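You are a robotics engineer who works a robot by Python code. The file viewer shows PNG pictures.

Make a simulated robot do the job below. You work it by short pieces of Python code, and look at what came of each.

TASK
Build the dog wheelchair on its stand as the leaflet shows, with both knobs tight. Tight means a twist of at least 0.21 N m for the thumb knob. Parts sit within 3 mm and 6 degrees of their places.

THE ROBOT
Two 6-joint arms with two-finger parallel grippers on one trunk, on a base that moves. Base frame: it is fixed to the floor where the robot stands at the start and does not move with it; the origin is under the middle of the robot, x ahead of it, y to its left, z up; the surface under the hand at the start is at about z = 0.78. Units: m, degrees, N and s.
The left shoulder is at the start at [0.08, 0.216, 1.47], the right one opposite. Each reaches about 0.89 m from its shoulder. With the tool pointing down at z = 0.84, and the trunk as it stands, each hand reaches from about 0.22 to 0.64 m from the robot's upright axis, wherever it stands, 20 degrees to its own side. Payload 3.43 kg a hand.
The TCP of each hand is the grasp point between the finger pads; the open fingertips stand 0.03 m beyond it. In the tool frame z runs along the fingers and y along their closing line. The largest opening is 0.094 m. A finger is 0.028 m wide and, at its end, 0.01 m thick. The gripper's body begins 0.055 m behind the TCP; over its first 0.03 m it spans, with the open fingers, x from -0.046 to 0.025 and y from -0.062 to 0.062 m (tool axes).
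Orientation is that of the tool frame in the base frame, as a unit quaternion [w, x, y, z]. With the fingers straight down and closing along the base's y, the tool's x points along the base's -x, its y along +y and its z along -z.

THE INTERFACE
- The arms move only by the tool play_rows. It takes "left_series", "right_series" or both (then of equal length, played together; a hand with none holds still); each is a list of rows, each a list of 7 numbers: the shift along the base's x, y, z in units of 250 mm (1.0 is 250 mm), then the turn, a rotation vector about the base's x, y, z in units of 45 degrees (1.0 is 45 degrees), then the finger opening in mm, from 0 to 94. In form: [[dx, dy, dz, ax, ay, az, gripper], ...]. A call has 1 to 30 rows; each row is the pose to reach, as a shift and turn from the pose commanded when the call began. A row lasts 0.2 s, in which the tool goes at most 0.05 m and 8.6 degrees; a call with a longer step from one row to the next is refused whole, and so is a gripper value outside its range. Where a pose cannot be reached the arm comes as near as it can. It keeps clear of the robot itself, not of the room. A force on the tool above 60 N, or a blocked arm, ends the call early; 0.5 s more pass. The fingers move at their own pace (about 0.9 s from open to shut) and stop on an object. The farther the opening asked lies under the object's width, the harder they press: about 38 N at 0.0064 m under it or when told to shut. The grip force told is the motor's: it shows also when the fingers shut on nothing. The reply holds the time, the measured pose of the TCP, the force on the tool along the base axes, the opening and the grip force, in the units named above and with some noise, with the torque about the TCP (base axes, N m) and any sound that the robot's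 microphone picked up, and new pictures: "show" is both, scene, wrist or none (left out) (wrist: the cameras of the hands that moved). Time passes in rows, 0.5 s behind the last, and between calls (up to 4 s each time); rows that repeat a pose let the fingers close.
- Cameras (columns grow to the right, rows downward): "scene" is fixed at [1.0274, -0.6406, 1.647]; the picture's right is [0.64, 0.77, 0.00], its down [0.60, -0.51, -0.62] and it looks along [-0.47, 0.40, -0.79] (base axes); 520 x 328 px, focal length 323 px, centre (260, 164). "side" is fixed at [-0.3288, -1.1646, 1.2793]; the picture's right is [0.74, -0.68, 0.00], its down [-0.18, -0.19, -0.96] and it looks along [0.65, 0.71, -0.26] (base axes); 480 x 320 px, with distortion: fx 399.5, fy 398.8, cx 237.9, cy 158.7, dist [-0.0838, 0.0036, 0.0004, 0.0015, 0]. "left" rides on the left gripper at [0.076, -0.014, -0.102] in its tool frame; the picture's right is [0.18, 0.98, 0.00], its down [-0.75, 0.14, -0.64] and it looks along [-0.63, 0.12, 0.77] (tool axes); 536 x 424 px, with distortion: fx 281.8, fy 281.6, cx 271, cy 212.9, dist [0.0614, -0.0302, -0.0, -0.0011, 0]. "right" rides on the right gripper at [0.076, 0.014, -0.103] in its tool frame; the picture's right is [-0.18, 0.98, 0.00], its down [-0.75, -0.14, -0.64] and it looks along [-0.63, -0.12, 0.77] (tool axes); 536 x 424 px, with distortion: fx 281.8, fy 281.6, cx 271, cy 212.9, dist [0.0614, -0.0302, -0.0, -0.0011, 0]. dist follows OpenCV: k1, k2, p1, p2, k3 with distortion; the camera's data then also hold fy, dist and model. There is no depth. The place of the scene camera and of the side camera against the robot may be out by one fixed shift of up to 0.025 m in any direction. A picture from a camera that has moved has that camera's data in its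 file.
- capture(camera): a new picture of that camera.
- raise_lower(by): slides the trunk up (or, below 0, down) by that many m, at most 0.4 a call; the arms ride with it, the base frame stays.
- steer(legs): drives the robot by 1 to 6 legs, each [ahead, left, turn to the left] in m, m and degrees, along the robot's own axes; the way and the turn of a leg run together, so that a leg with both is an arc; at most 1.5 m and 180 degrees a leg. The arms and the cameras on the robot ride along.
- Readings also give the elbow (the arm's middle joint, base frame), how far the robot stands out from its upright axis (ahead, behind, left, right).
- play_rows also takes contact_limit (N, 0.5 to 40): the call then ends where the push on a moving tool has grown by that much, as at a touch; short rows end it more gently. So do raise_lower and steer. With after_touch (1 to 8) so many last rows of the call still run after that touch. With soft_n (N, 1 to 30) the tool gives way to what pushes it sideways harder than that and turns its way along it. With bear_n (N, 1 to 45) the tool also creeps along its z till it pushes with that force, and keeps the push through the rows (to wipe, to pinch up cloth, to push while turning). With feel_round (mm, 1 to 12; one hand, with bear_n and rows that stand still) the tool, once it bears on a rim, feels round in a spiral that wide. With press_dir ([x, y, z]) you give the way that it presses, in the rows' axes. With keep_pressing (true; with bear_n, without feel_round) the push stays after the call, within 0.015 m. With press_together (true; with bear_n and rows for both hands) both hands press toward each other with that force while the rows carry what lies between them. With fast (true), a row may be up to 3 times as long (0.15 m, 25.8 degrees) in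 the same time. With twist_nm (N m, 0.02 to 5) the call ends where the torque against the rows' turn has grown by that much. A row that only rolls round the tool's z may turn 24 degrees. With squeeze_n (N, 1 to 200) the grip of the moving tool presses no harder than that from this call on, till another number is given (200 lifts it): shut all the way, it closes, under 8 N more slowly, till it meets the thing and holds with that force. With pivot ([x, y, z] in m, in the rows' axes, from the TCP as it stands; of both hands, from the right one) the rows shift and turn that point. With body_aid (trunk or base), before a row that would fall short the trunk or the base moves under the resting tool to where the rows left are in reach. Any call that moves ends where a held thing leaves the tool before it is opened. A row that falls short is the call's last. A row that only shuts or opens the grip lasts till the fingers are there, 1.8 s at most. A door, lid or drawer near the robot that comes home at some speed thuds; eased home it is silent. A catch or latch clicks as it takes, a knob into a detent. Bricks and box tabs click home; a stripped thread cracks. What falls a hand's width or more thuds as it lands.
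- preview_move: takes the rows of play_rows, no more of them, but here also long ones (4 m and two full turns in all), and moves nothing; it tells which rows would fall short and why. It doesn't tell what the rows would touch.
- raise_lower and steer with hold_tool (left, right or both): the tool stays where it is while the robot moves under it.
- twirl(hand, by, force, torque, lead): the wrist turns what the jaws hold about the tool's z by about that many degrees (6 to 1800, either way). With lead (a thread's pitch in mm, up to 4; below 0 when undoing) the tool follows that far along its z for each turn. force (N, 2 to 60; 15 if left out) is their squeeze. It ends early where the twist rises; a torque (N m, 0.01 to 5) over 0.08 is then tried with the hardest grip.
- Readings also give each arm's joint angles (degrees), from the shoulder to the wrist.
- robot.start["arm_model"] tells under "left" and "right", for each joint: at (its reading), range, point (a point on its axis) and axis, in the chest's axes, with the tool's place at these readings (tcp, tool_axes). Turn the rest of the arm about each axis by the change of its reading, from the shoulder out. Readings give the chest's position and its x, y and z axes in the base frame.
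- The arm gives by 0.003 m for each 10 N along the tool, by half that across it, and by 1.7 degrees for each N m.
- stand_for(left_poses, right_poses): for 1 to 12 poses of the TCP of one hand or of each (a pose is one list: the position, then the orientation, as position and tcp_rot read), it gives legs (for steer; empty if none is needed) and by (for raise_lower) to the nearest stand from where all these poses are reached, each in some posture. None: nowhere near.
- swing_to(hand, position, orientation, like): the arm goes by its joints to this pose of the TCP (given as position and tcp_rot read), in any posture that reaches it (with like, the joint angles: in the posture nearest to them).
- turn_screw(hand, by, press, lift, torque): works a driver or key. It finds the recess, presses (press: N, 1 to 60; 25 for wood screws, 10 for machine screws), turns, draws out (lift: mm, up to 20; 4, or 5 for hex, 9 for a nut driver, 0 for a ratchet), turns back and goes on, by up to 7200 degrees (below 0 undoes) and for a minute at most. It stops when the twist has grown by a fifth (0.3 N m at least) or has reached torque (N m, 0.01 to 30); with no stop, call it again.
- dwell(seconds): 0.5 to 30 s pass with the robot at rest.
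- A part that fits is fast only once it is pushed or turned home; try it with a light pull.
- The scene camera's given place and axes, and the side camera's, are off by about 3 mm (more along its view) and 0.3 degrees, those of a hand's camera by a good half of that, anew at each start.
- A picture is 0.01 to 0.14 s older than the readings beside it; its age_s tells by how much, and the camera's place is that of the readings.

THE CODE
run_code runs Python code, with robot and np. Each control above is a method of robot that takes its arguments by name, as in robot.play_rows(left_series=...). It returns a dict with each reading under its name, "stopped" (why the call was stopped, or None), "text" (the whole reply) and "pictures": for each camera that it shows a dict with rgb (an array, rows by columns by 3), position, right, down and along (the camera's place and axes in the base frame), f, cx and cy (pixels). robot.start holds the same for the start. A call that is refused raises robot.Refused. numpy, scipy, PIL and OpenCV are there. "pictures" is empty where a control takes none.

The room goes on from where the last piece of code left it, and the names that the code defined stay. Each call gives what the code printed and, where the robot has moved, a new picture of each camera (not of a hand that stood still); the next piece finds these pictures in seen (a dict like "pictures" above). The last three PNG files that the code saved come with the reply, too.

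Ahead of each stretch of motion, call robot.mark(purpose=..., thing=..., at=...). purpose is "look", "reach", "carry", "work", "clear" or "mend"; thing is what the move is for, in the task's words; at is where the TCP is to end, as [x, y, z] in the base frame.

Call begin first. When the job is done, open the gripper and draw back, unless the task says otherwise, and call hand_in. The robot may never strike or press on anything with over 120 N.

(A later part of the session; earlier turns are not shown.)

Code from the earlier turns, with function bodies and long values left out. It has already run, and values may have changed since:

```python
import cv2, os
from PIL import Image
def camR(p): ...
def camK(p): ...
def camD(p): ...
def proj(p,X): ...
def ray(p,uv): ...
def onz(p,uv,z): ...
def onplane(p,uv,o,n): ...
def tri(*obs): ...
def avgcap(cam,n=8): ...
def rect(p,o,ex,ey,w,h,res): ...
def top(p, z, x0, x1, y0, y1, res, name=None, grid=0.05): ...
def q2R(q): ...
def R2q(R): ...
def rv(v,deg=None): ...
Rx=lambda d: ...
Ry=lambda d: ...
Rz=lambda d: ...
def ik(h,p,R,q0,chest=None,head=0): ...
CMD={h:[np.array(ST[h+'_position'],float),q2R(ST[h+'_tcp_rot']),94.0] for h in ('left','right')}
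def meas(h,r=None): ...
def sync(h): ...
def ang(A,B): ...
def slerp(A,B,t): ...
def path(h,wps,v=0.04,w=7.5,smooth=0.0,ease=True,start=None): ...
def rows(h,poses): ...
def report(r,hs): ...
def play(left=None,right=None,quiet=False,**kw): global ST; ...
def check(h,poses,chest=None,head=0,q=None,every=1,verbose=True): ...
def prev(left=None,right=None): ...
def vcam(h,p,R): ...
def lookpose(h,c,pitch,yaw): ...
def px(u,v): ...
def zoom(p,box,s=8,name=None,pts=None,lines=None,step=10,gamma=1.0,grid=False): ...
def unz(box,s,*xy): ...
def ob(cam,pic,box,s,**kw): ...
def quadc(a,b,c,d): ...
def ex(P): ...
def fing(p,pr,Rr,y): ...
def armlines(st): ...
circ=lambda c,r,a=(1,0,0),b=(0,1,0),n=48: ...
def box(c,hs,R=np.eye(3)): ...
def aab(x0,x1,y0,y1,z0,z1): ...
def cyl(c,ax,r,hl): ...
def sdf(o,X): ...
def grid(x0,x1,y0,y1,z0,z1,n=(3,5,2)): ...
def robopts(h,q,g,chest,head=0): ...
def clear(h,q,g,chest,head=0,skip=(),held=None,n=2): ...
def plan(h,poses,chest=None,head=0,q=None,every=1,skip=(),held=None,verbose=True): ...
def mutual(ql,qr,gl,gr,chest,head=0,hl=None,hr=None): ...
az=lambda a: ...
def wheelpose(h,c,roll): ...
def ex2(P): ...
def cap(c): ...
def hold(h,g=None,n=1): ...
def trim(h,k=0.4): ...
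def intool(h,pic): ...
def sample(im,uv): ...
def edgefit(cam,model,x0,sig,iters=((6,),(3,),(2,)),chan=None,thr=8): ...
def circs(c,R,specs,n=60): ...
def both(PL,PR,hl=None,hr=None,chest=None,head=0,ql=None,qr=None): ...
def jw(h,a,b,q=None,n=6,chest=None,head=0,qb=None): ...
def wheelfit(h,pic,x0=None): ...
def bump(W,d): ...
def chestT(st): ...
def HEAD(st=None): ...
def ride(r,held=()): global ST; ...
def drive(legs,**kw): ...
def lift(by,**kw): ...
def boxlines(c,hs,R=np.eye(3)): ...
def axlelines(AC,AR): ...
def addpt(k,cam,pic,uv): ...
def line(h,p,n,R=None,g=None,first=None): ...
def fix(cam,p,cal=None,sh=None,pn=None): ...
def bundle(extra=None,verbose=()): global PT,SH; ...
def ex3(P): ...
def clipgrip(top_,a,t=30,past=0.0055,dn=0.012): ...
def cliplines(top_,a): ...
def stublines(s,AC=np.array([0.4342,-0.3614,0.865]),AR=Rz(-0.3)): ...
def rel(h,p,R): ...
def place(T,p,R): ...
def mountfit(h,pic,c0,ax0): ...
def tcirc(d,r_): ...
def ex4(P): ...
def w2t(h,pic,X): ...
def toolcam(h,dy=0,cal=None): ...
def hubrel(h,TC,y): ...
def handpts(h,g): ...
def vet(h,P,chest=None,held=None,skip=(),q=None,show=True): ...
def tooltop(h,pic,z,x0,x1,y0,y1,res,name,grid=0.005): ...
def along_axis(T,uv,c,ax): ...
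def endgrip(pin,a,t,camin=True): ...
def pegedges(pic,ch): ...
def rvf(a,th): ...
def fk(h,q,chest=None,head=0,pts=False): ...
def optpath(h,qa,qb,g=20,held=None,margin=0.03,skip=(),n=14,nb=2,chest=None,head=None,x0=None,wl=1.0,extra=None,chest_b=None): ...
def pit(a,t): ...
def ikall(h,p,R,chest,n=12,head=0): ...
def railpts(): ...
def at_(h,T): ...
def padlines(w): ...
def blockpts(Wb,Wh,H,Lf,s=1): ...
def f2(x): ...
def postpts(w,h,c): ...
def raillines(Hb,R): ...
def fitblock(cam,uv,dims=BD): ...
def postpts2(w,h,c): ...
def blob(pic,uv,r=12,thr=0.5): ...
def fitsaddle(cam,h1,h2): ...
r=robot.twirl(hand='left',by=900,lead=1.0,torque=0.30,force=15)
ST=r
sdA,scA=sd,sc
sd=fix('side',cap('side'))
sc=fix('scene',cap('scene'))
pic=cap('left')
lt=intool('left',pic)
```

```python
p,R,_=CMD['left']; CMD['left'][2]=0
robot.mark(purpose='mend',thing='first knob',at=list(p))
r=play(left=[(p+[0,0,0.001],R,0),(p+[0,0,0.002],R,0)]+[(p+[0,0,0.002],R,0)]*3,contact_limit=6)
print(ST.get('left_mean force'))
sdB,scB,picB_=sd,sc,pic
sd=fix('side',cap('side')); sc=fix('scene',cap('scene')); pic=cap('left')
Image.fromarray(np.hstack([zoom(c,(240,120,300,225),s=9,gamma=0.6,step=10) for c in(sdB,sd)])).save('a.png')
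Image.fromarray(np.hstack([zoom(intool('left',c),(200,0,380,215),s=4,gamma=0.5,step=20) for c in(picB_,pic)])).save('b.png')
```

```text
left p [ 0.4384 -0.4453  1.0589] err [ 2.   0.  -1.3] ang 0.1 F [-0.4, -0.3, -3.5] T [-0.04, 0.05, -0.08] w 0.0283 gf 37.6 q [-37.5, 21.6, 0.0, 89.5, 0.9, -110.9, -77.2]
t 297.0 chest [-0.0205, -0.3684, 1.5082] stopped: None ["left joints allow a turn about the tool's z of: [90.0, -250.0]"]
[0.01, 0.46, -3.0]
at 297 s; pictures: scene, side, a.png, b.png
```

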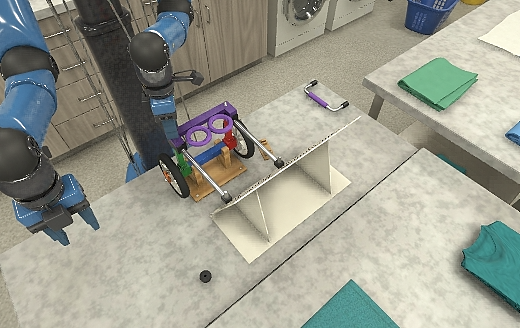

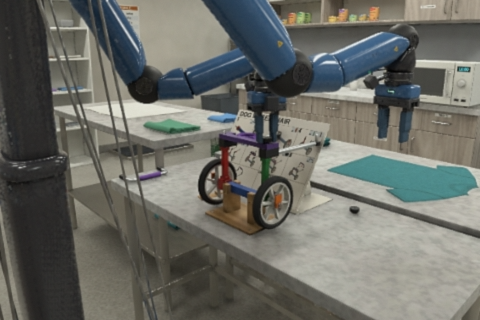

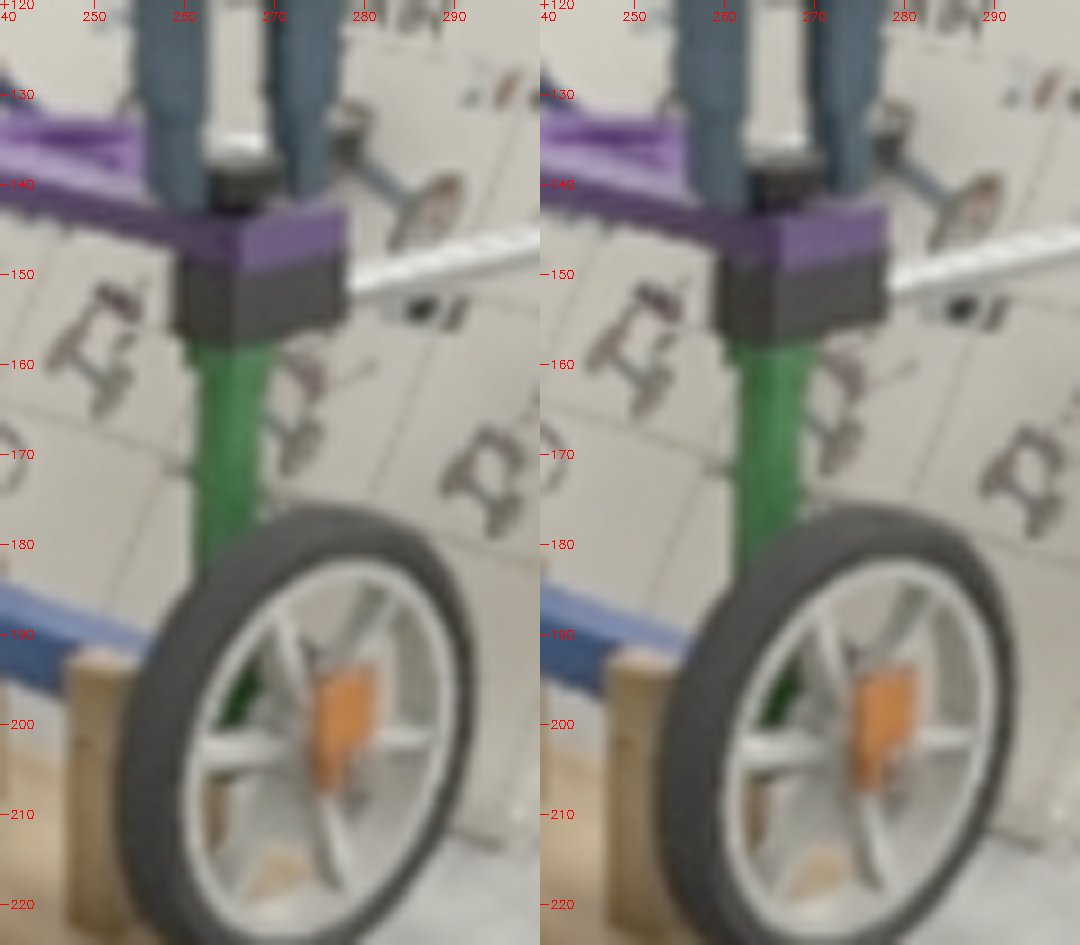

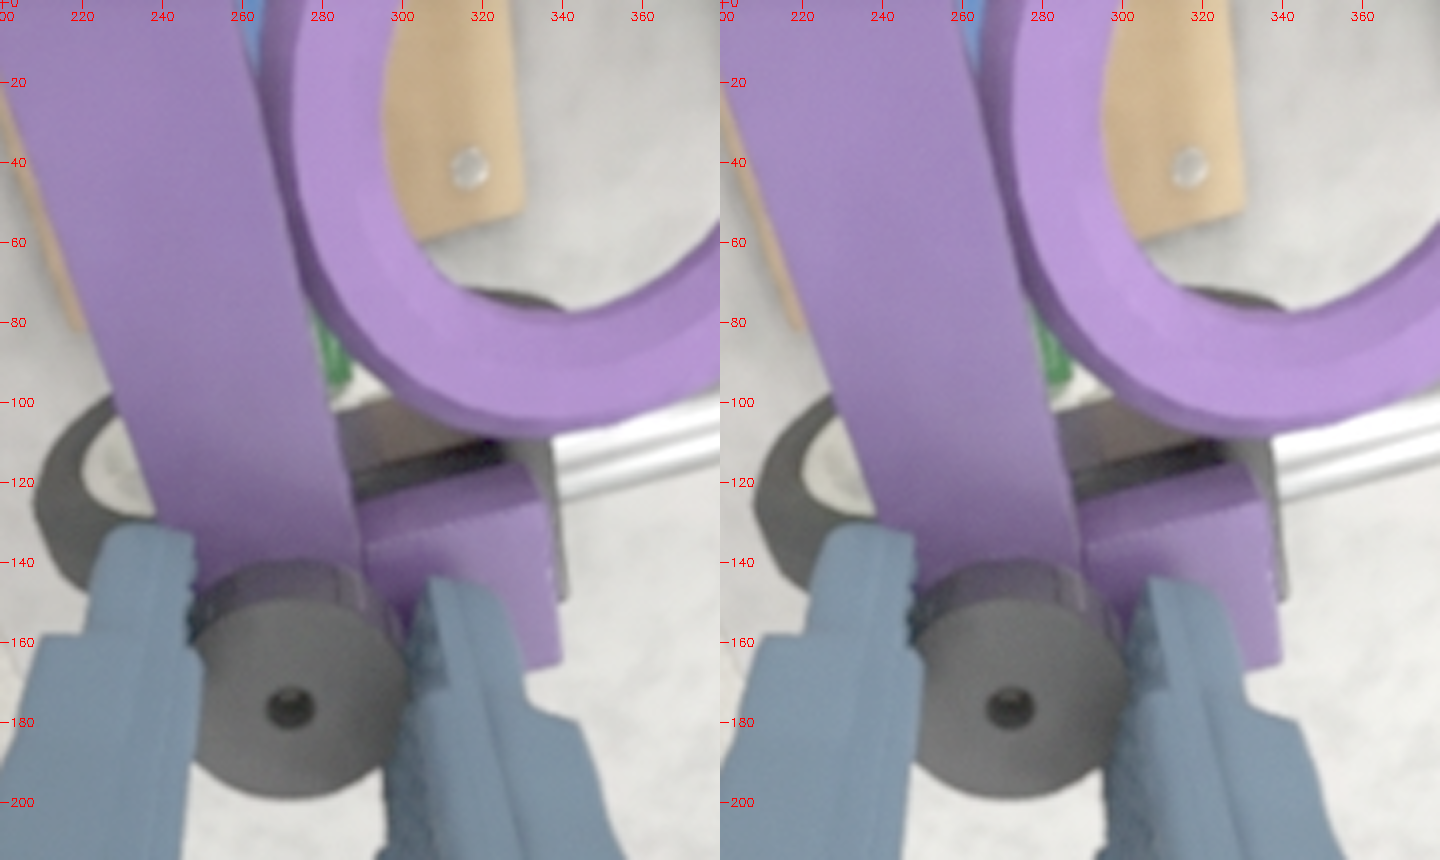

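```python
r=play(left=[(p+[0,0,d],R,0) for d in(0.0035,0.005,0.005,0.005,0.005)],contact_limit=6)
print(ST.get('left_mean force'))
sd=fix('side',cap('side')); sc=fix('scene',cap('scene')); pic=cap('left')
Image.fromarray(np.hstack([zoom(c,(240,120,300,225),s=9,gamma=0.6,step=10) for c in(sdB,sd)])).save('a.png')
Image.fromarray(np.hstack([zoom(c,(150,120,205,200),s=12,gamma=0.6,step=10) for c in(scB,sc)])).save('b.png')
def shift(a,b,box):
    A=a['rgb'][box[1]:box[3],box[0]:box[2]].astype(np.float32); B=b['rgb'].astype(np.float32); best=[]
    for dv in np.arange(-3,3.01,0.1):
        for du in np.arange(-2,2.01,0.1):
            P=cv2.getRectSubPix(B,(box[2]-box[0],box[3]-box[1]),((box[0]+box[2]-1)/2+du,(box[1]+box[3]-1)/2+dv)); D=P-A; best.append((float(((D-D.mean((0,1)))**2).mean()),round(du,1),round(dv,1)))
    return min(best)[1:]
for nm,bx in dict(hubR=(268,188,288,212),blockG=(256,143,281,161),hubL=(205,168,218,182),blockR=(216,132,236,150),fork=(244,205,254,228)).items(): print(nm,shift(sdB,sd,bx),shift(sdA,sdB,bx))
```

```text
left p [ 0.436  -0.4457  1.0634] err [-0.4 -0.4  0.2] ang 0.2 F [0.0, 0.6, -2.1] T [-0.07, 0.05, 0.0] w 0.0283 gf 37.5 q [-37.5, 21.8, 0.0, 89.9, 0.9, -111.4, -77.1]
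t 298.2 chest [-0.0206, -0.3684, 1.5082] stopped: None ["left joints allow a turn about the tool's z of: [90.0, -250.0]"]
[-0.15, 0.77, -2.63]
hubR (np.float64(0.1), np.float64(0.0)) (np.float64(0.0), np.float64(0.1))
blockG (np.float64(0.1), np.float64(-1.5)) (np.float64(-0.2), np.float64(0.2))
hubL (np.float64(0.0), np.float64(0.0)) (np.float64(-0.2), np.float64(0.2))
blockR (np.float64(0.5), np.float64(-0.6)) (np.float64(-0.6), np.float64(0.2))
fork (np.float64(0.0), np.float64(-0.1)) (np.float64(0.0), np.float64(0.0))
at 298 s; pictures: scene, left, side, a.png, b.png
```

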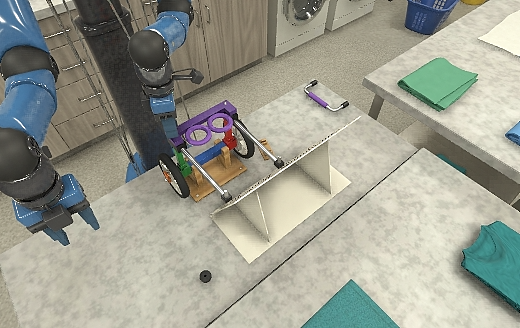

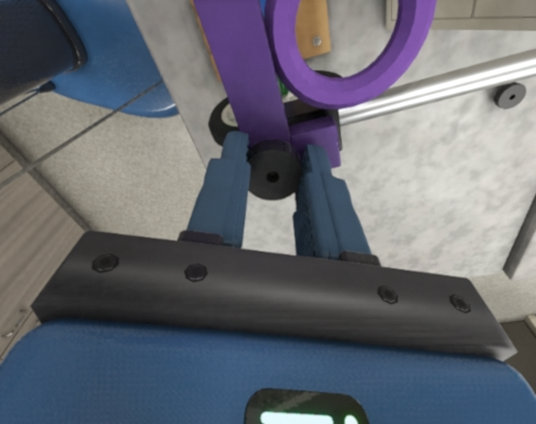

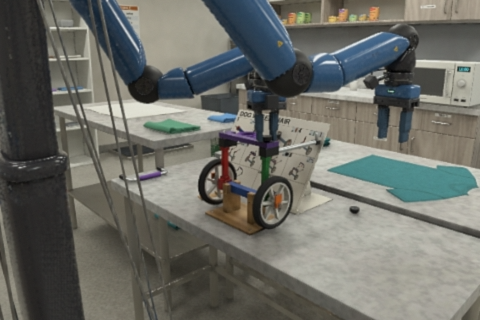

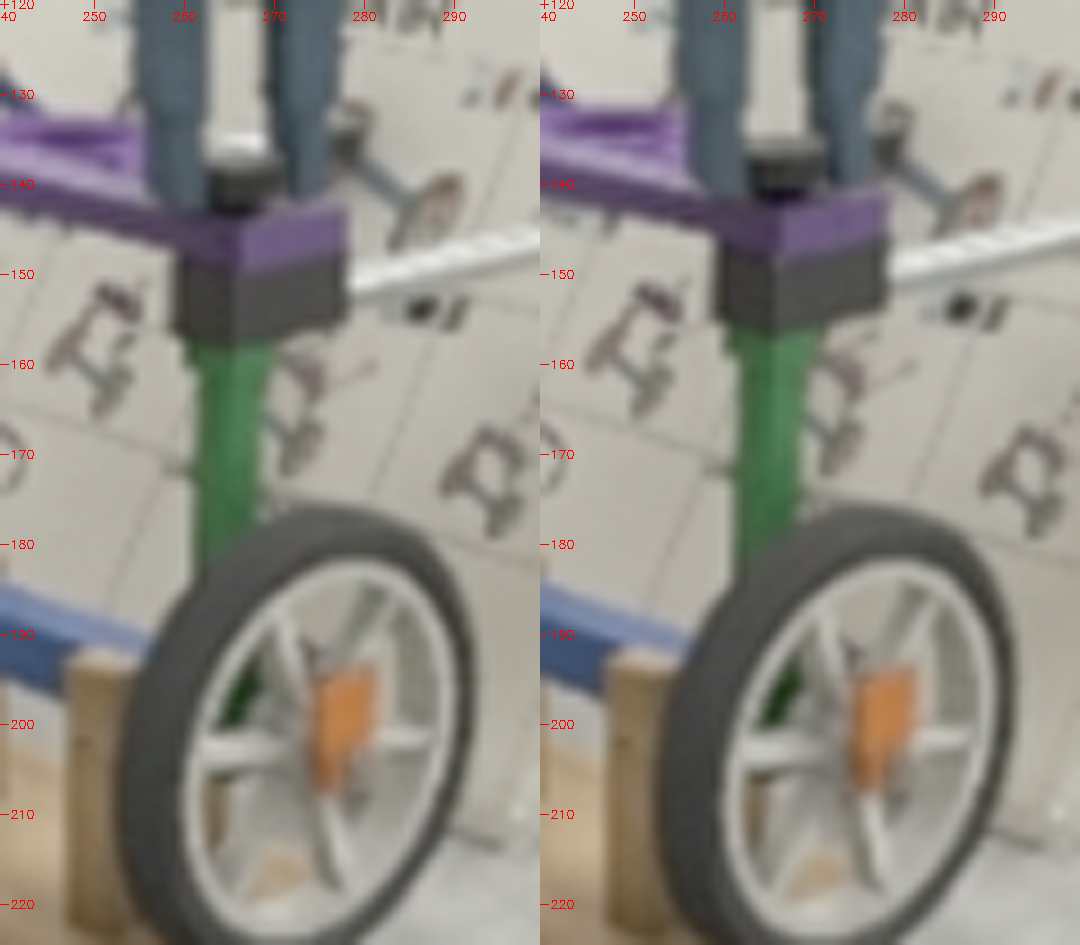

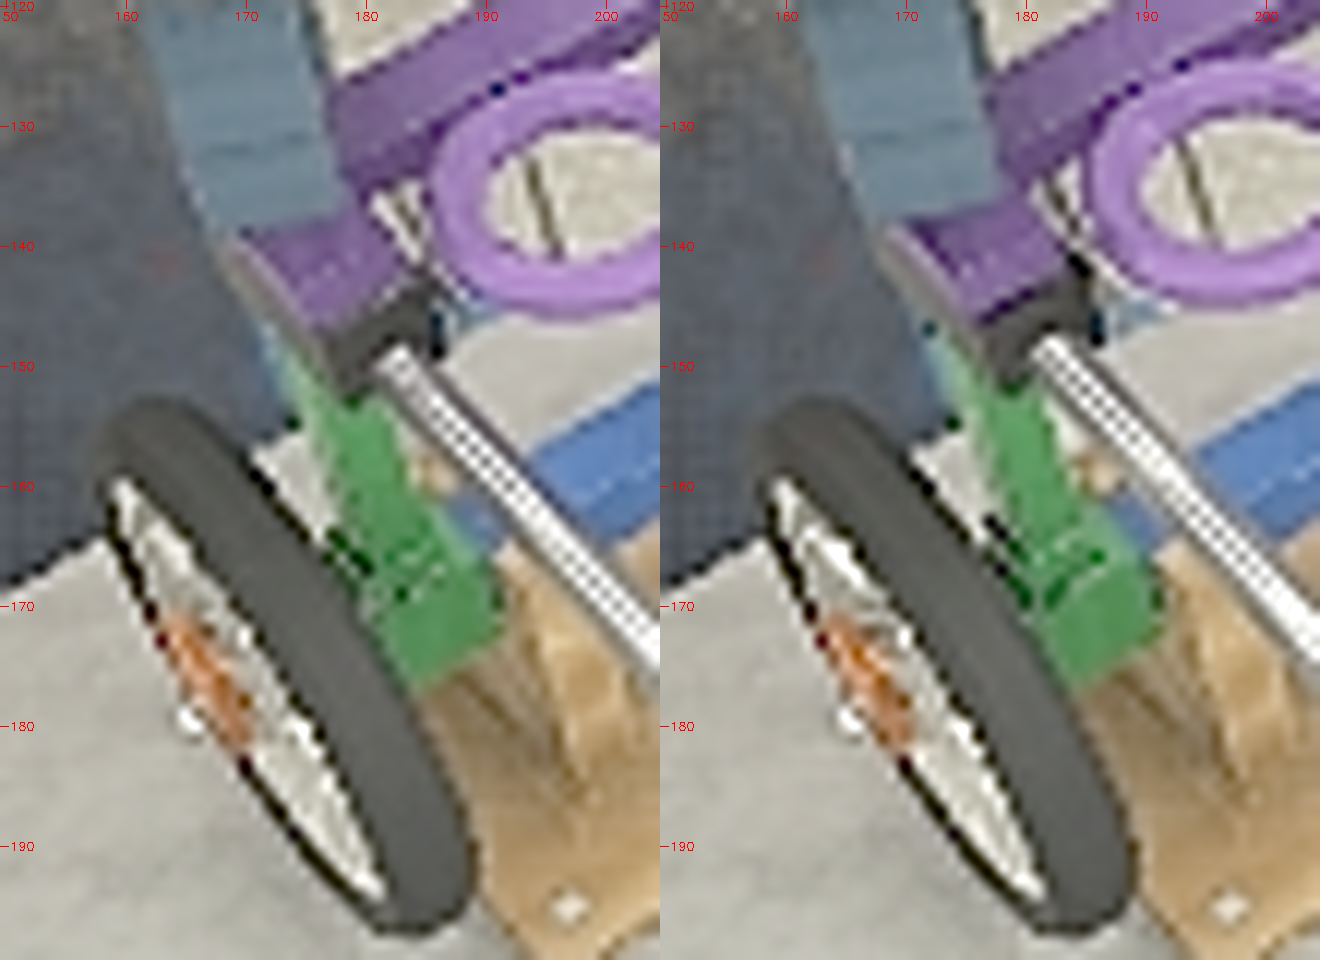

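```python
robot.mark(purpose='mend',thing='green upright',at=list(p))
r=play(left=[(p+[0,0,d],R,0) for d in(0.003,0.0015,0.0005,-0.0005,-0.0012,-0.002,-0.0028,-0.0035)],contact_limit=8)
print(ST.get('left_mean force'))
sd=fix('side',cap('side'))
for nm,bx in dict(hubR=(268,188,288,212),blockG=(256,143,281,161),hubL=(205,168,218,182),blockR=(216,132,236,150)).items(): print(nm,shift(sdB,sd,bx))
```

```text
left p [ 0.4374 -0.4463  1.0595] err [ 1.  -1.   4.8] ang 0.2 F [-0.5, 0.6, 1.3] T [0.03, 0.04, -0.02] w 0.0283 gf 38.2 q [-37.6, 21.7, 0.0, 89.3, 0.8, -110.8, -77.1]
t 300.6 chest [-0.0208, -0.3684, 1.5081] stopped: stopped in row 8 (left hand): the force on the tool changed by as much as was asked; the commanded pose now lies on the row's line, as far along as the tool got ["left joints allow a turn about the tool's z of: [90.0, -250.0]", "stopped in row 8 (left hand): the force on the tool changed by as much as was asked; the commanded pose now lies on the row's line, as far along as the tool got"]
None
hubR (np.float64(0.0), np.float64(0.0))
blockG (np.float64(0.1), np.float64(0.0))
hubL (np.float64(0.0), np.float64(0.0))
blockR (np.float64(0.1), np.float64(0.0))
at 301 s; pictures: scene, left, side
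```

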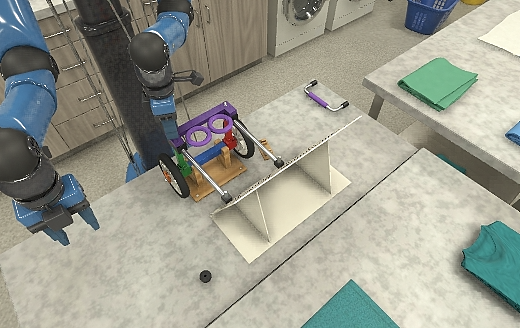

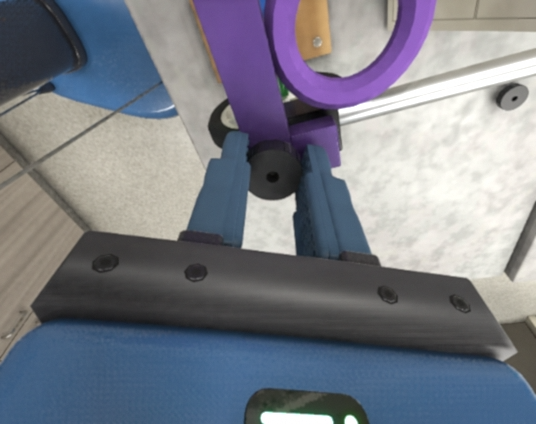

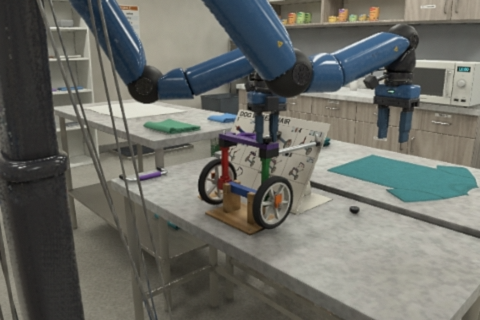

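```python
pic=cap('left'); lt=intool('left',pic); hk=blob(pic,(272.3,176.6),10); ecc=onz(lt,hk,0.0174); ecc[2]=0; print(hk,ecc)
p,R,_=CMD['left']; ax=p+R@ecc
P=[(ax-Rz(-a)@R@ecc,Rz(-a)@R,0) for a in np.arange(1,21)*1.0]
robot.mark(purpose='work',thing='first knob',at=list(p))
q7=ST['left_joint angles'][6]
r=play(left=P,twist_nm=0.25); print('turned',q7-ST['left_joint angles'][6])
```

```text
[272.3425 176.6566] [-0.0007  0.0002  0.    ]
left p [ 0.4373 -0.4464  1.0596] err [-0.3 -0.   0.1] ang 0.5 F [-0.6, -0.1, 0.9] T [-0.01, 0.01, 0.22] w 0.0283 gf 38.0 q [-37.5, 21.8, 0.0, 89.1, 1.0, -110.9, -96.8]
t 307.2 chest [-0.0211, -0.3685, 1.5082] stopped: None ["left joints allow a turn about the tool's z of: [70.0, -270.0]"]
turned 19.700000000000003
at 307 s; pictures: scene, left, side
```

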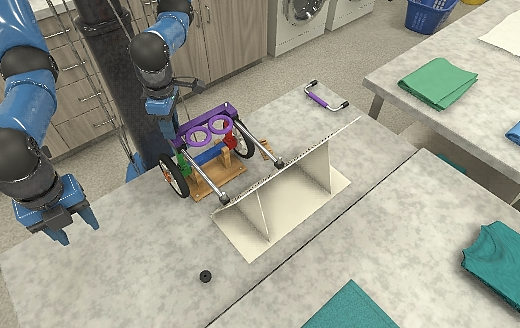

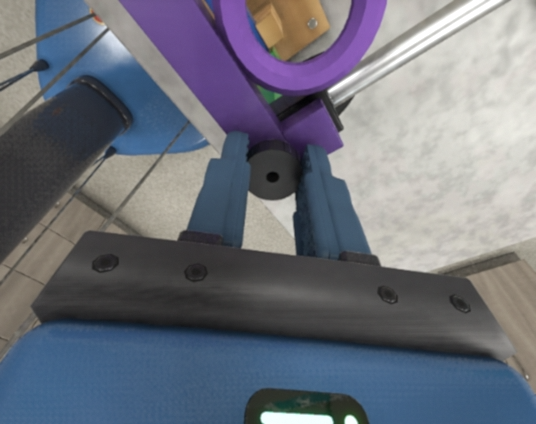

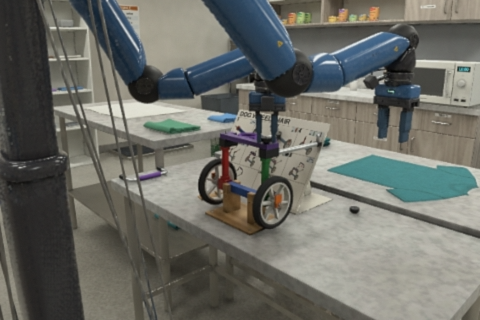

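```python
for k in range(6):
    p,R,_=CMD['left']; ax=p+R@ecc
    P=[(ax-Rz(-a)@R@ecc,Rz(-a)@R,0) for a in np.arange(1,5)*1.5]
    r=play(left=P,twist_nm=0.15,quiet=True)
    print(ST['left_joint angles'][6],ST['left_wrist_torque'],ST['left_ft_force'],r['stopped'],[l for l in r['text'].split('\n') if 'heard' in l])
    if r['stopped'] or ST['left_wrist_torque'][2]>=0.29 or 'heard' in r['text']: break
```

```text
-102.4 [0.0, -0.02, 0.22] [-0.3, 0.1, 1.5] None []
-108.6 [-0.03, 0.02, 0.23] [-0.4, 0.4, 1.8] None []
-114.5 [-0.02, -0.03, 0.26] [-1.0, 0.7, 0.7] None []
-120.8 [-0.01, 0.01, 0.26] [-0.8, -0.6, 1.3] None []
-126.4 [-0.03, 0.0, 0.26] [0.4, -1.4, 0.6] None []
-132.4 [-0.01, -0.03, 0.31] [-0.4, -0.5, 0.3] None []
at 313 s; pictures: scene, left, side
```

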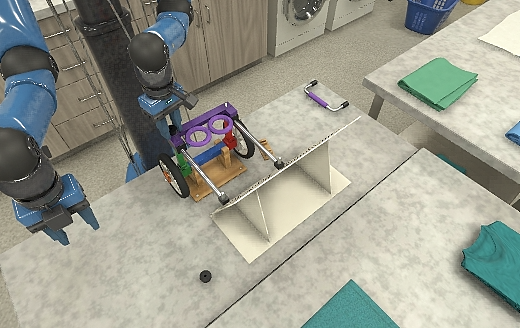

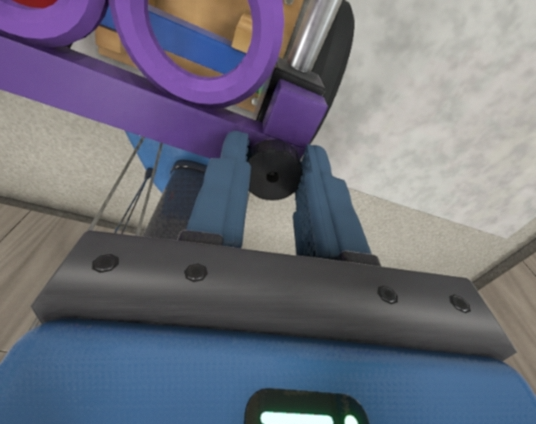

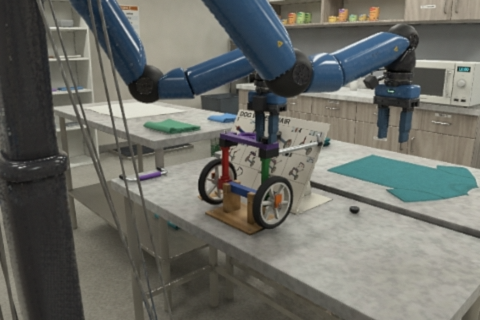

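```python
p,R,_=CMD['left']
robot.mark(purpose='mend',thing='green upright',at=list(p))
P=[(p,Rz(0.7)@R,0)]+[(p,Rz(1.4)@R,0)]*6
r=play(left=P,bear_n=12); print(ST.get('left_mean force'))
sd=fix('side',cap('side'))
for nm,bx in dict(hubR=(268,188,288,212),blockG=(256,143,281,161),hubL=(205,168,218,182),blockR=(216,132,236,150)).items(): print(nm,shift(sdB,sd,bx))
```

```text
left p [ 0.4379 -0.4462  1.0585] err [-0.   0.5 -1. ] ang 0.5 F [-1.2, 0.3, 11.6] T [0.13, 0.17, -0.04] w 0.0283 gf 37.5 q [-37.5, 22.1, 0.0, 88.6, 0.9, -110.9, -131.8]
t 314.9 chest [-0.0219, -0.3672, 1.5086] stopped: None ["left joints allow a turn about the tool's z of: [40.0, -300.0]"]
[-0.52, -0.15, 11.88]
hubR (np.float64(0.0), np.float64(0.1))
blockG (np.float64(0.0), np.float64(0.1))
hubL (np.float64(-0.1), np.float64(0.2))
blockR (np.float64(0.2), np.float64(0.0))
at 315 s; pictures: scene, side
```

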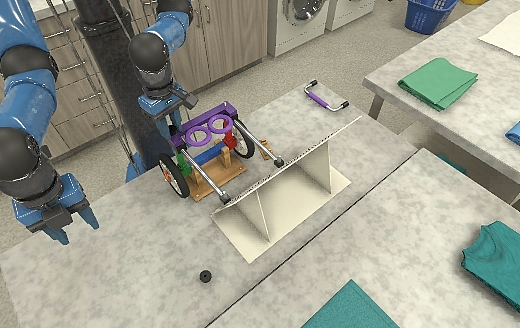

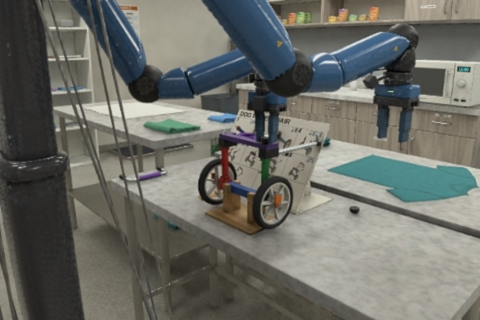

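```python
p,R,_=CMD['left']
r=play(left=[(p,R,0)]*6,bear_n=22); print(ST.get('left_mean force'))
sd=fix('side',cap('side'))
for nm,bx in dict(hubR=(268,188,288,212),blockG=(256,143,281,161),hubL=(205,168,218,182),blockR=(216,132,236,150)).items(): print(nm,shift(sdB,sd,bx))
```

```text
left p [ 0.438  -0.4465  1.0584] err [ 0.1 -0.3 -0.1] ang 0.1 F [-0.4, 0.3, 22.5] T [0.17, 0.25, -0.01] w 0.0283 gf 37.4 q [-37.6, 22.2, 0.0, 88.2, 0.8, -110.7, -131.7]
t 316.3 chest [-0.0243, -0.3685, 1.5077] stopped: None ["left joints allow a turn about the tool's z of: [40.0, -300.0]"]
[-0.93, 0.94, 20.62]
hubR (np.float64(0.1), np.float64(0.0))
blockG (np.float64(0.0), np.float64(0.1))
hubL (np.float64(-0.1), np.float64(0.2))
blockR (np.float64(0.2), np.float64(0.0))
at 316 s; pictures: scene, side
```

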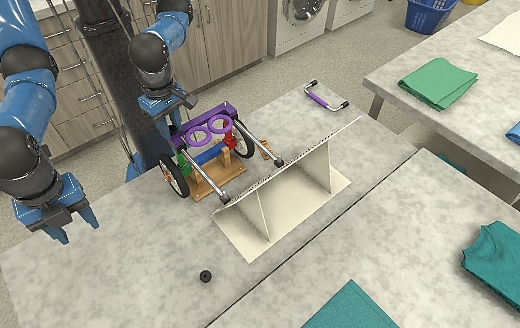

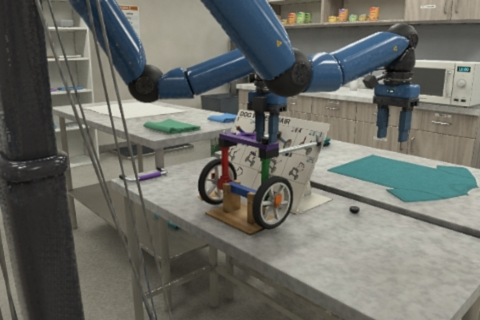

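```python
p,R,_=CMD['left']; pSeat=p.copy()
r=play(left=[(p+[0,0,d],R,0) for d in(0.002,0.004,0.006,0.008,0.010,0.0115,0.0115,0.0115,0.0115)],contact_limit=8); print(ST.get('left_mean force'))
sd=fix('side',cap('side')); sc=fix('scene',cap('scene'))
for nm,bx in dict(hubR=(268,188,288,212),hubL=(205,168,218,182)).items(): print(nm,shift(sdB,sd,bx))
Image.fromarray(np.hstack([zoom(c,(205,115,300,225),s=8,gamma=0.6,step=10) for c in(sdB,sd)])).save('a.png')
Image.fromarray(np.hstack([zoom(c,(150,90,250,200),s=8,gamma=0.6,step=10) for c in(scB,sc)])).save('b.png')
```

```text
left p [ 0.4368 -0.4463  1.0596] err [ -1.2   0.2 -10.3] ang 0.3 F [0.1, -0.8, -2.1] T [-0.13, 0.01, 0.0] w 0.0283 gf 37.3 q [-37.4, 21.9, 0.0, 89.1, 1.1, -111.2, -131.6]
t 318.5 chest [-0.0206, -0.369, 1.5075] stopped: None ["left joints allow a turn about the tool's z of: [40.0, -300.0]"]
[0.33, -1.51, -1.56]
hubR (np.float64(0.1), np.float64(-0.1))
hubL (np.float64(-0.1), np.float64(0.2))
at 319 s; pictures: scene, side, a.png, b.png
```

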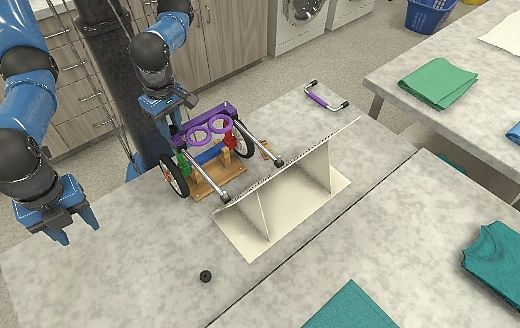

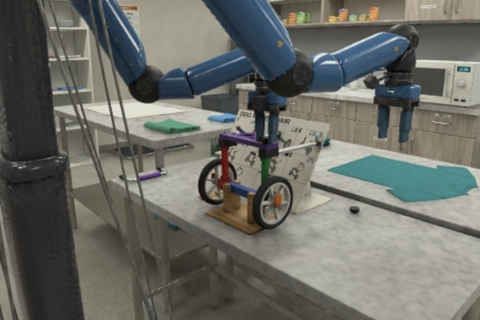

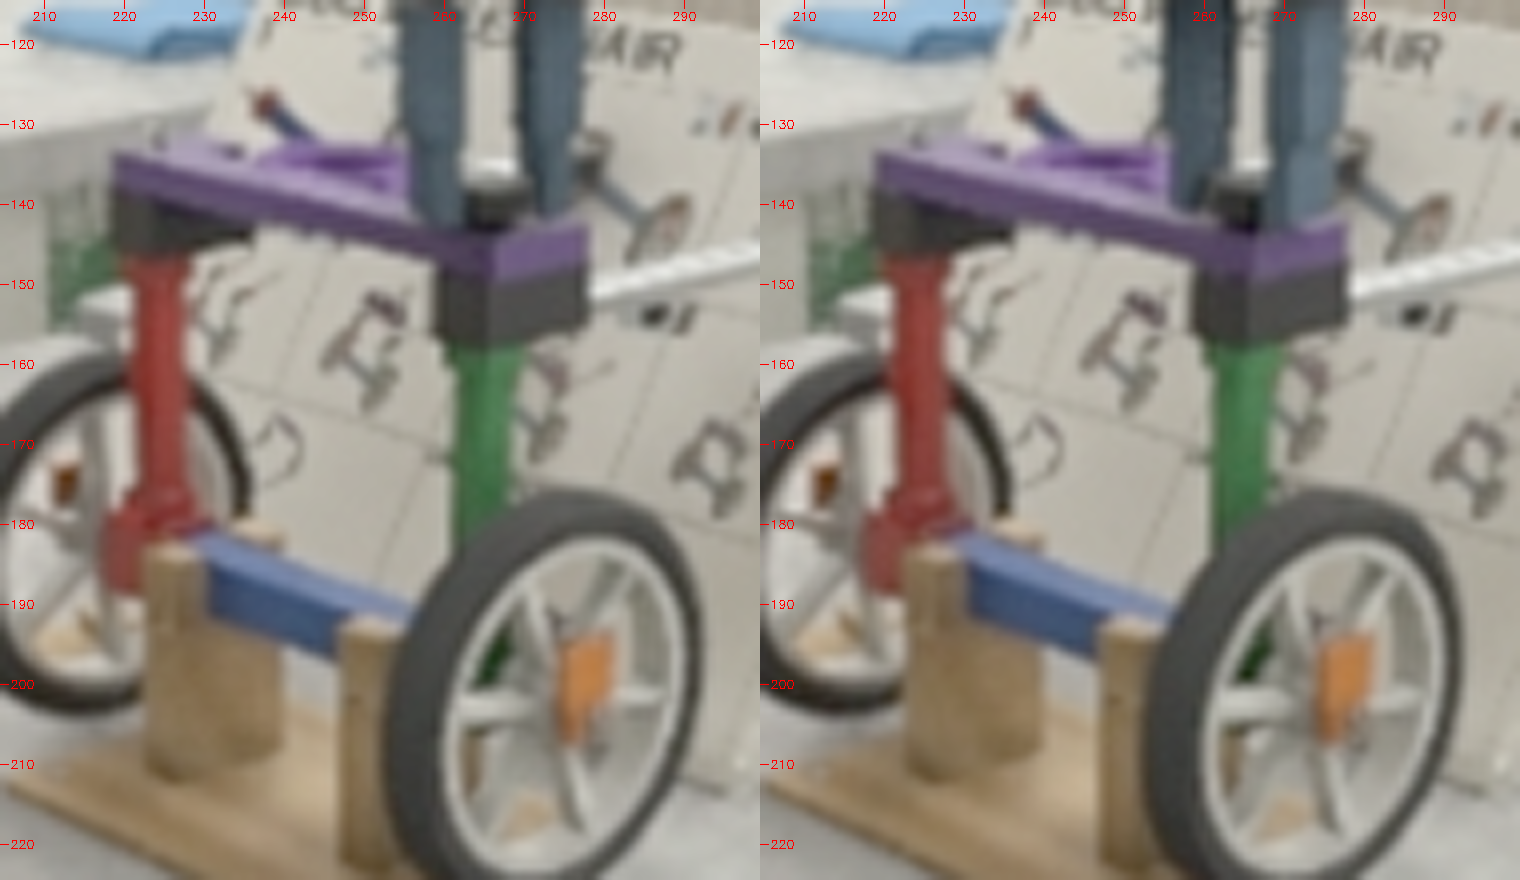

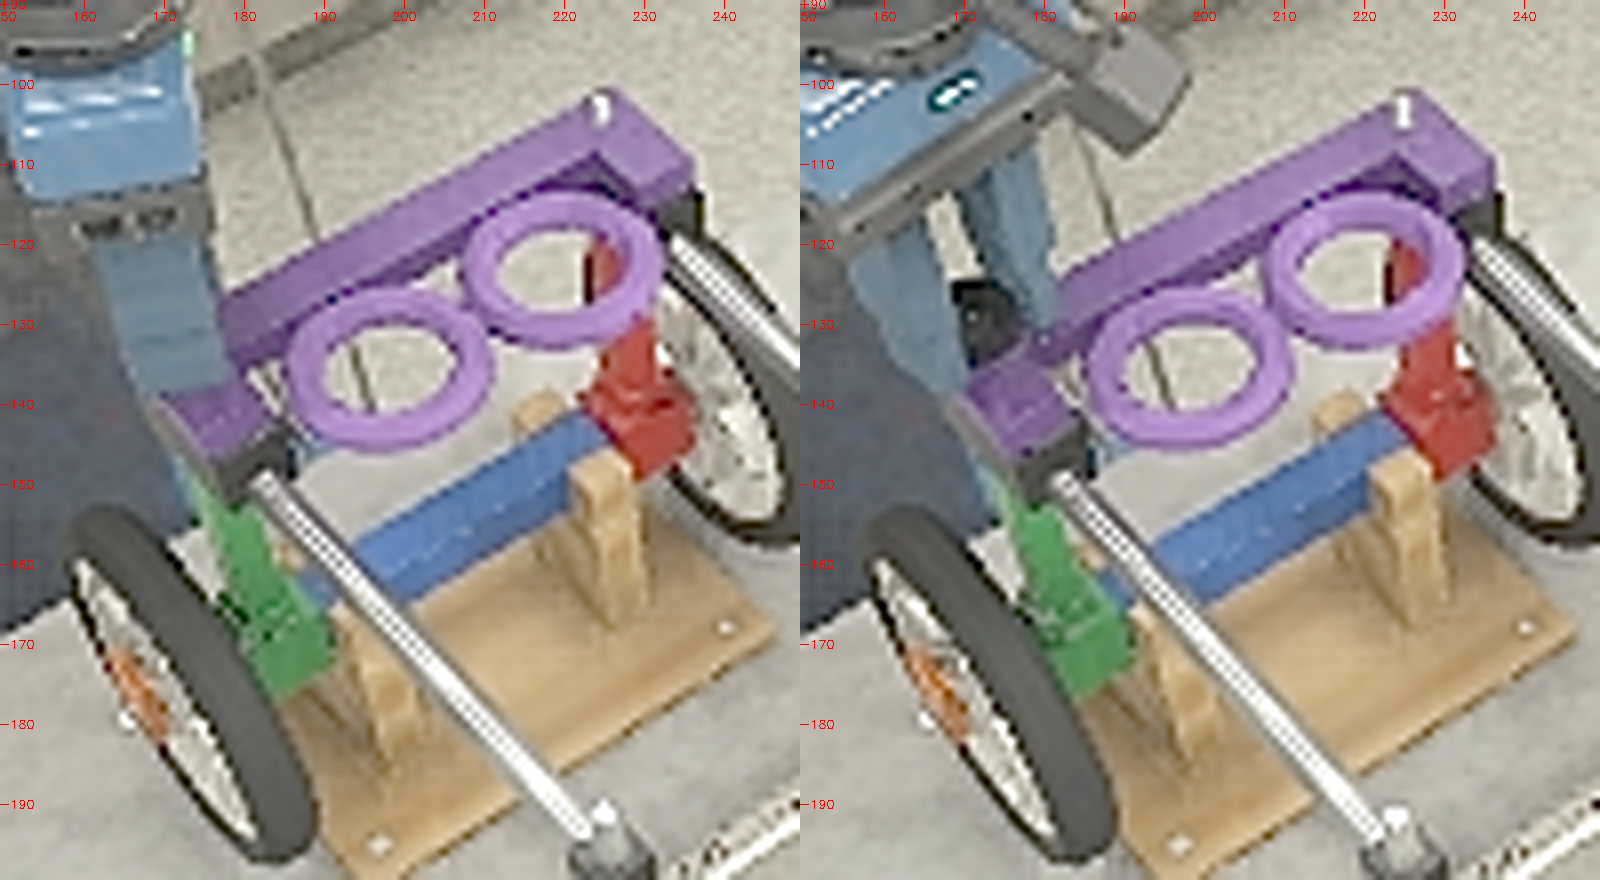

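```python
sync('left'); CMD['left'][2]=0; p,R,_=CMD['left']
r=play(left=[(p+[0,0,d],R,0) for d in(0.002,0.004,0.006,0.008,0.010,0.011,0.011,0.011,0.011)],contact_limit=7); print(ST.get('left_mean force'))
sd=fix('side',cap('side')); sc=fix('scene',cap('scene'))
for nm,bx in dict(hubR=(268,188,288,212),hubL=(205,168,218,182)).items(): print(nm,shift(sdB,sd,bx))
Image.fromarray(np.hstack([zoom(c,(205,115,300,225),s=8,gamma=0.6,step=10) for c in(sdB,sd)])).save('a.png')
Image.fromarray(np.hstack([zoom(c,(150,90,250,200),s=8,gamma=0.6,step=10) for c in(scB,sc)])).save('b.png')
```

```text
left p [ 0.4372 -0.4457  1.0708] err [0.4 0.6 0.2] ang 0.2 F [0.1, 0.0, -2.6] T [-0.1, 0.02, -0.02] w 0.0283 gf 37.3 q [-37.5, 22.2, 0.0, 90.5, 1.0, -112.9, -131.6]
t 320.5 chest [-0.0205, -0.3687, 1.5075] stopped: None ["left joints allow a turn about the tool's z of: [40.0, -300.0]"]
[-0.2, -0.06, -2.43]
hubR (np.float64(0.1), np.float64(-0.1))
hubL (np.float64(-0.1), np.float64(0.2))
at 321 s; pictures: scene, left, side, a.png, b.png
```

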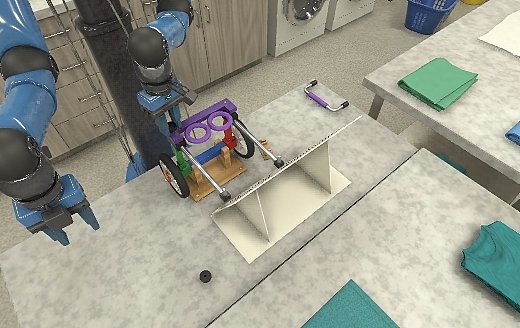

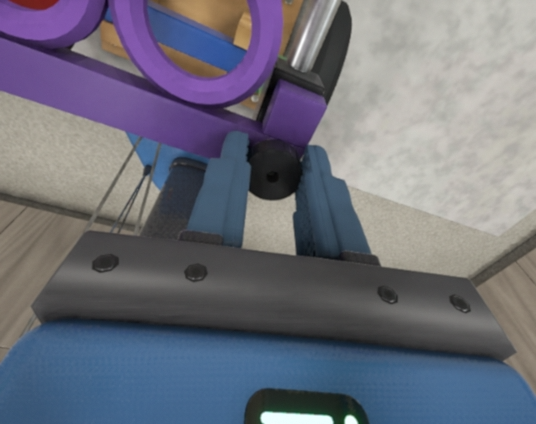

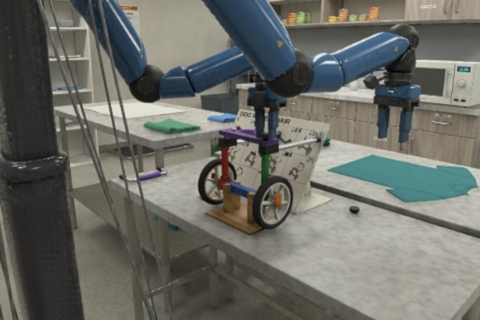

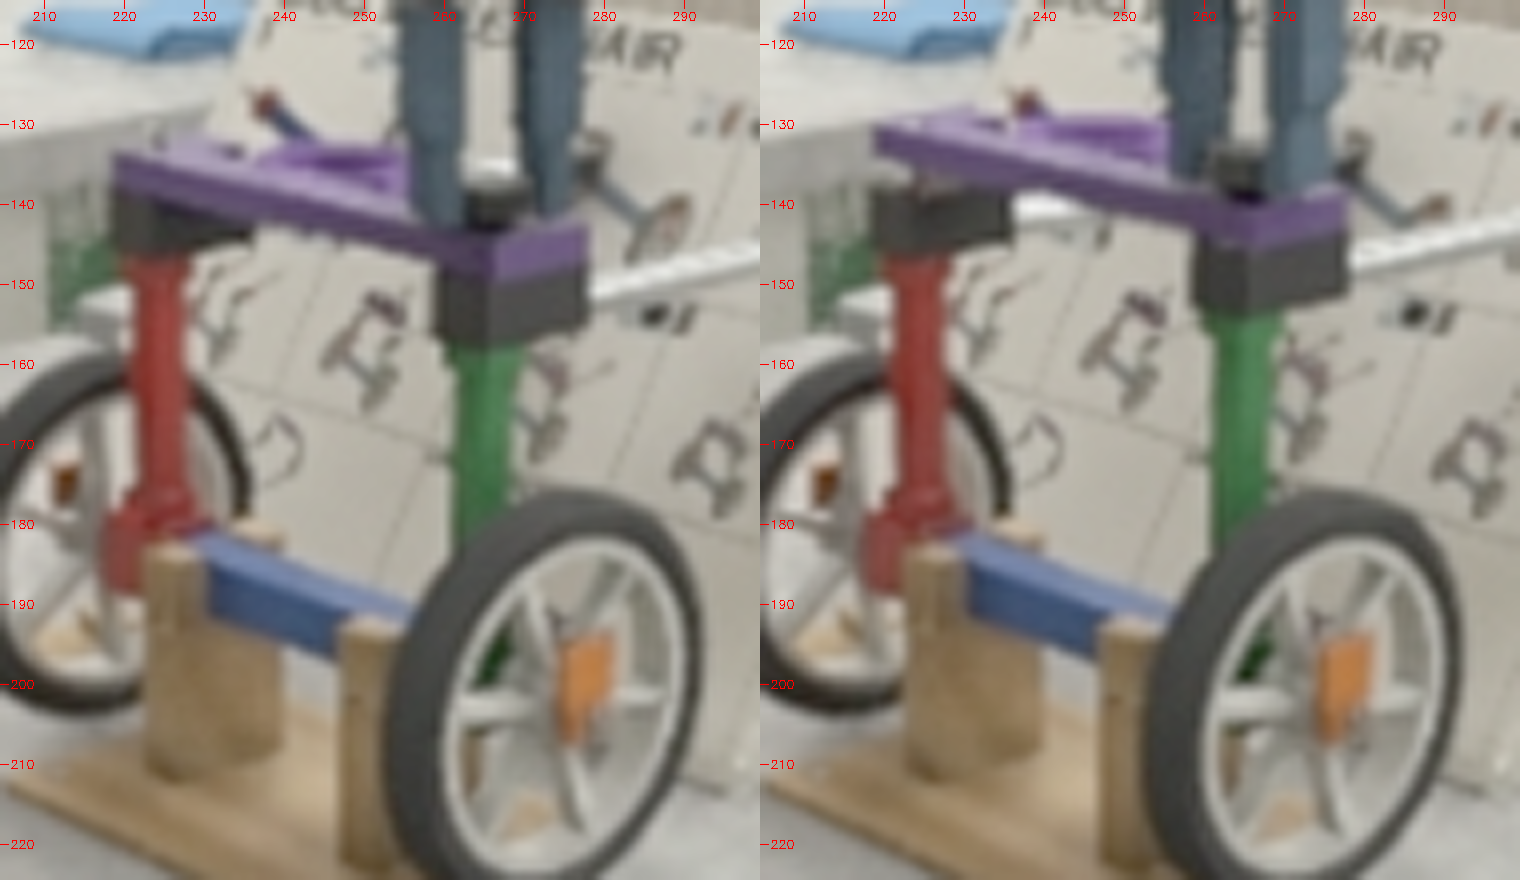

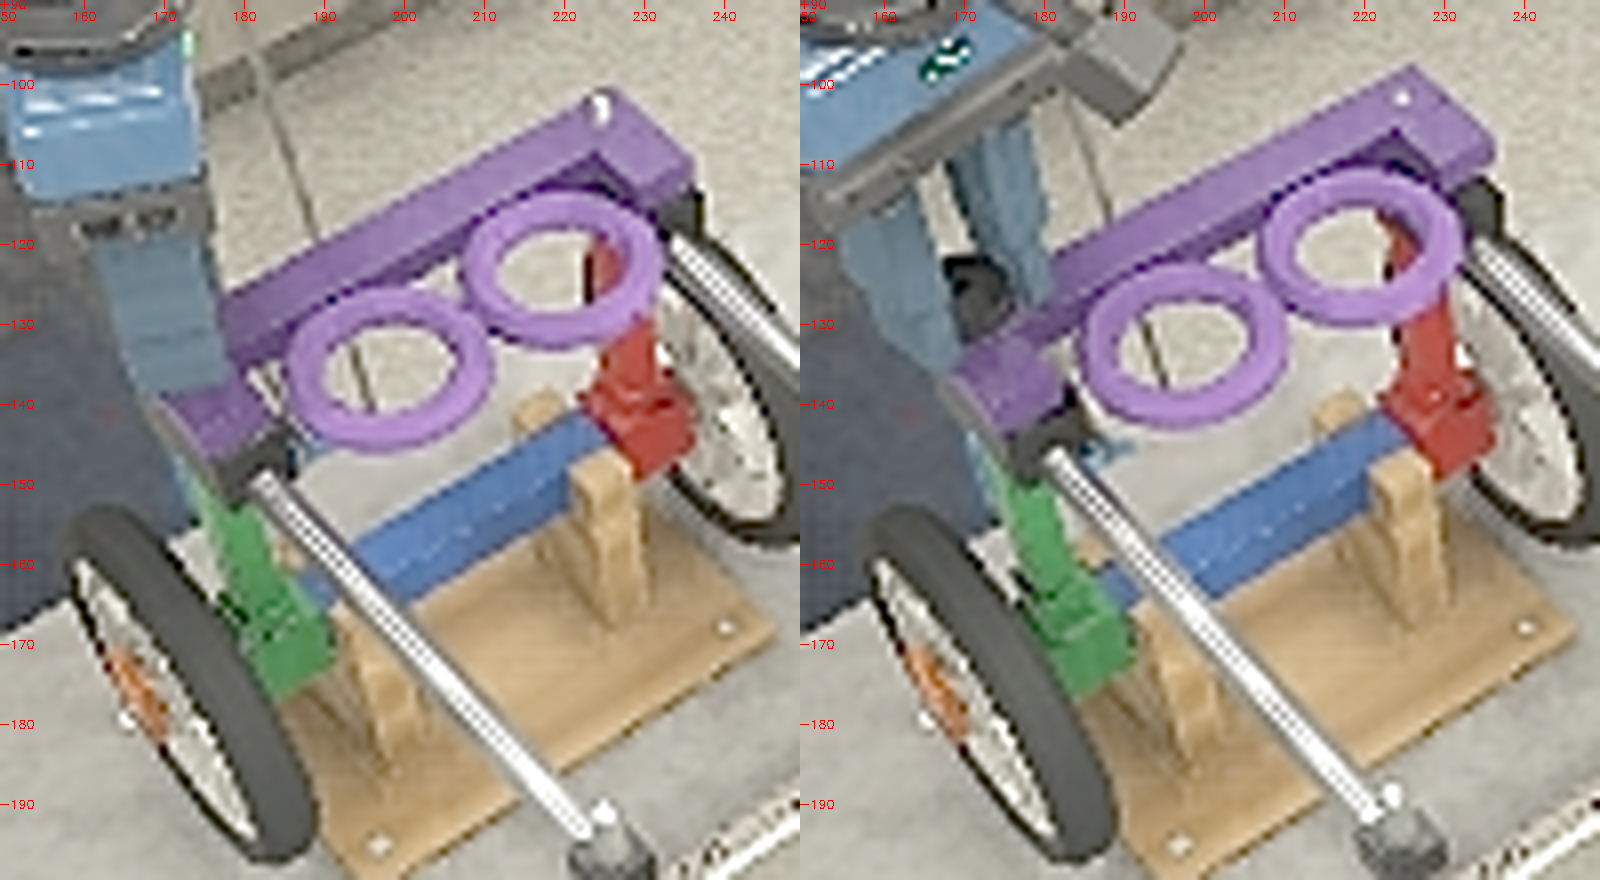

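```python
p,R,_=CMD['left']
r=play(left=[(p+[0,0,-d],R,0) for d in(0.002,0.005,0.008,0.0105,0.0125,0.014,0.0155)],contact_limit=10); print([l for l in r['text'].split('\n') if 'heard' in l])
```

```text
left p [ 0.4363 -0.4472  1.0589] err [-0.5 -0.9  3.8] ang 0.2 F [-1.0, 0.9, 7.2] T [0.03, 0.05, 0.02] w 0.0283 gf 37.5 q [-37.6, 22.0, 0.0, 88.8, 0.9, -110.9, -131.6]
t 322.1 chest [-0.0208, -0.3682, 1.5076] stopped: None ["left joints allow a turn about the tool's z of: [40.0, -300.0]", 'heard: snap']
['heard: snap']
at 322 s; pictures: scene, left, side
```

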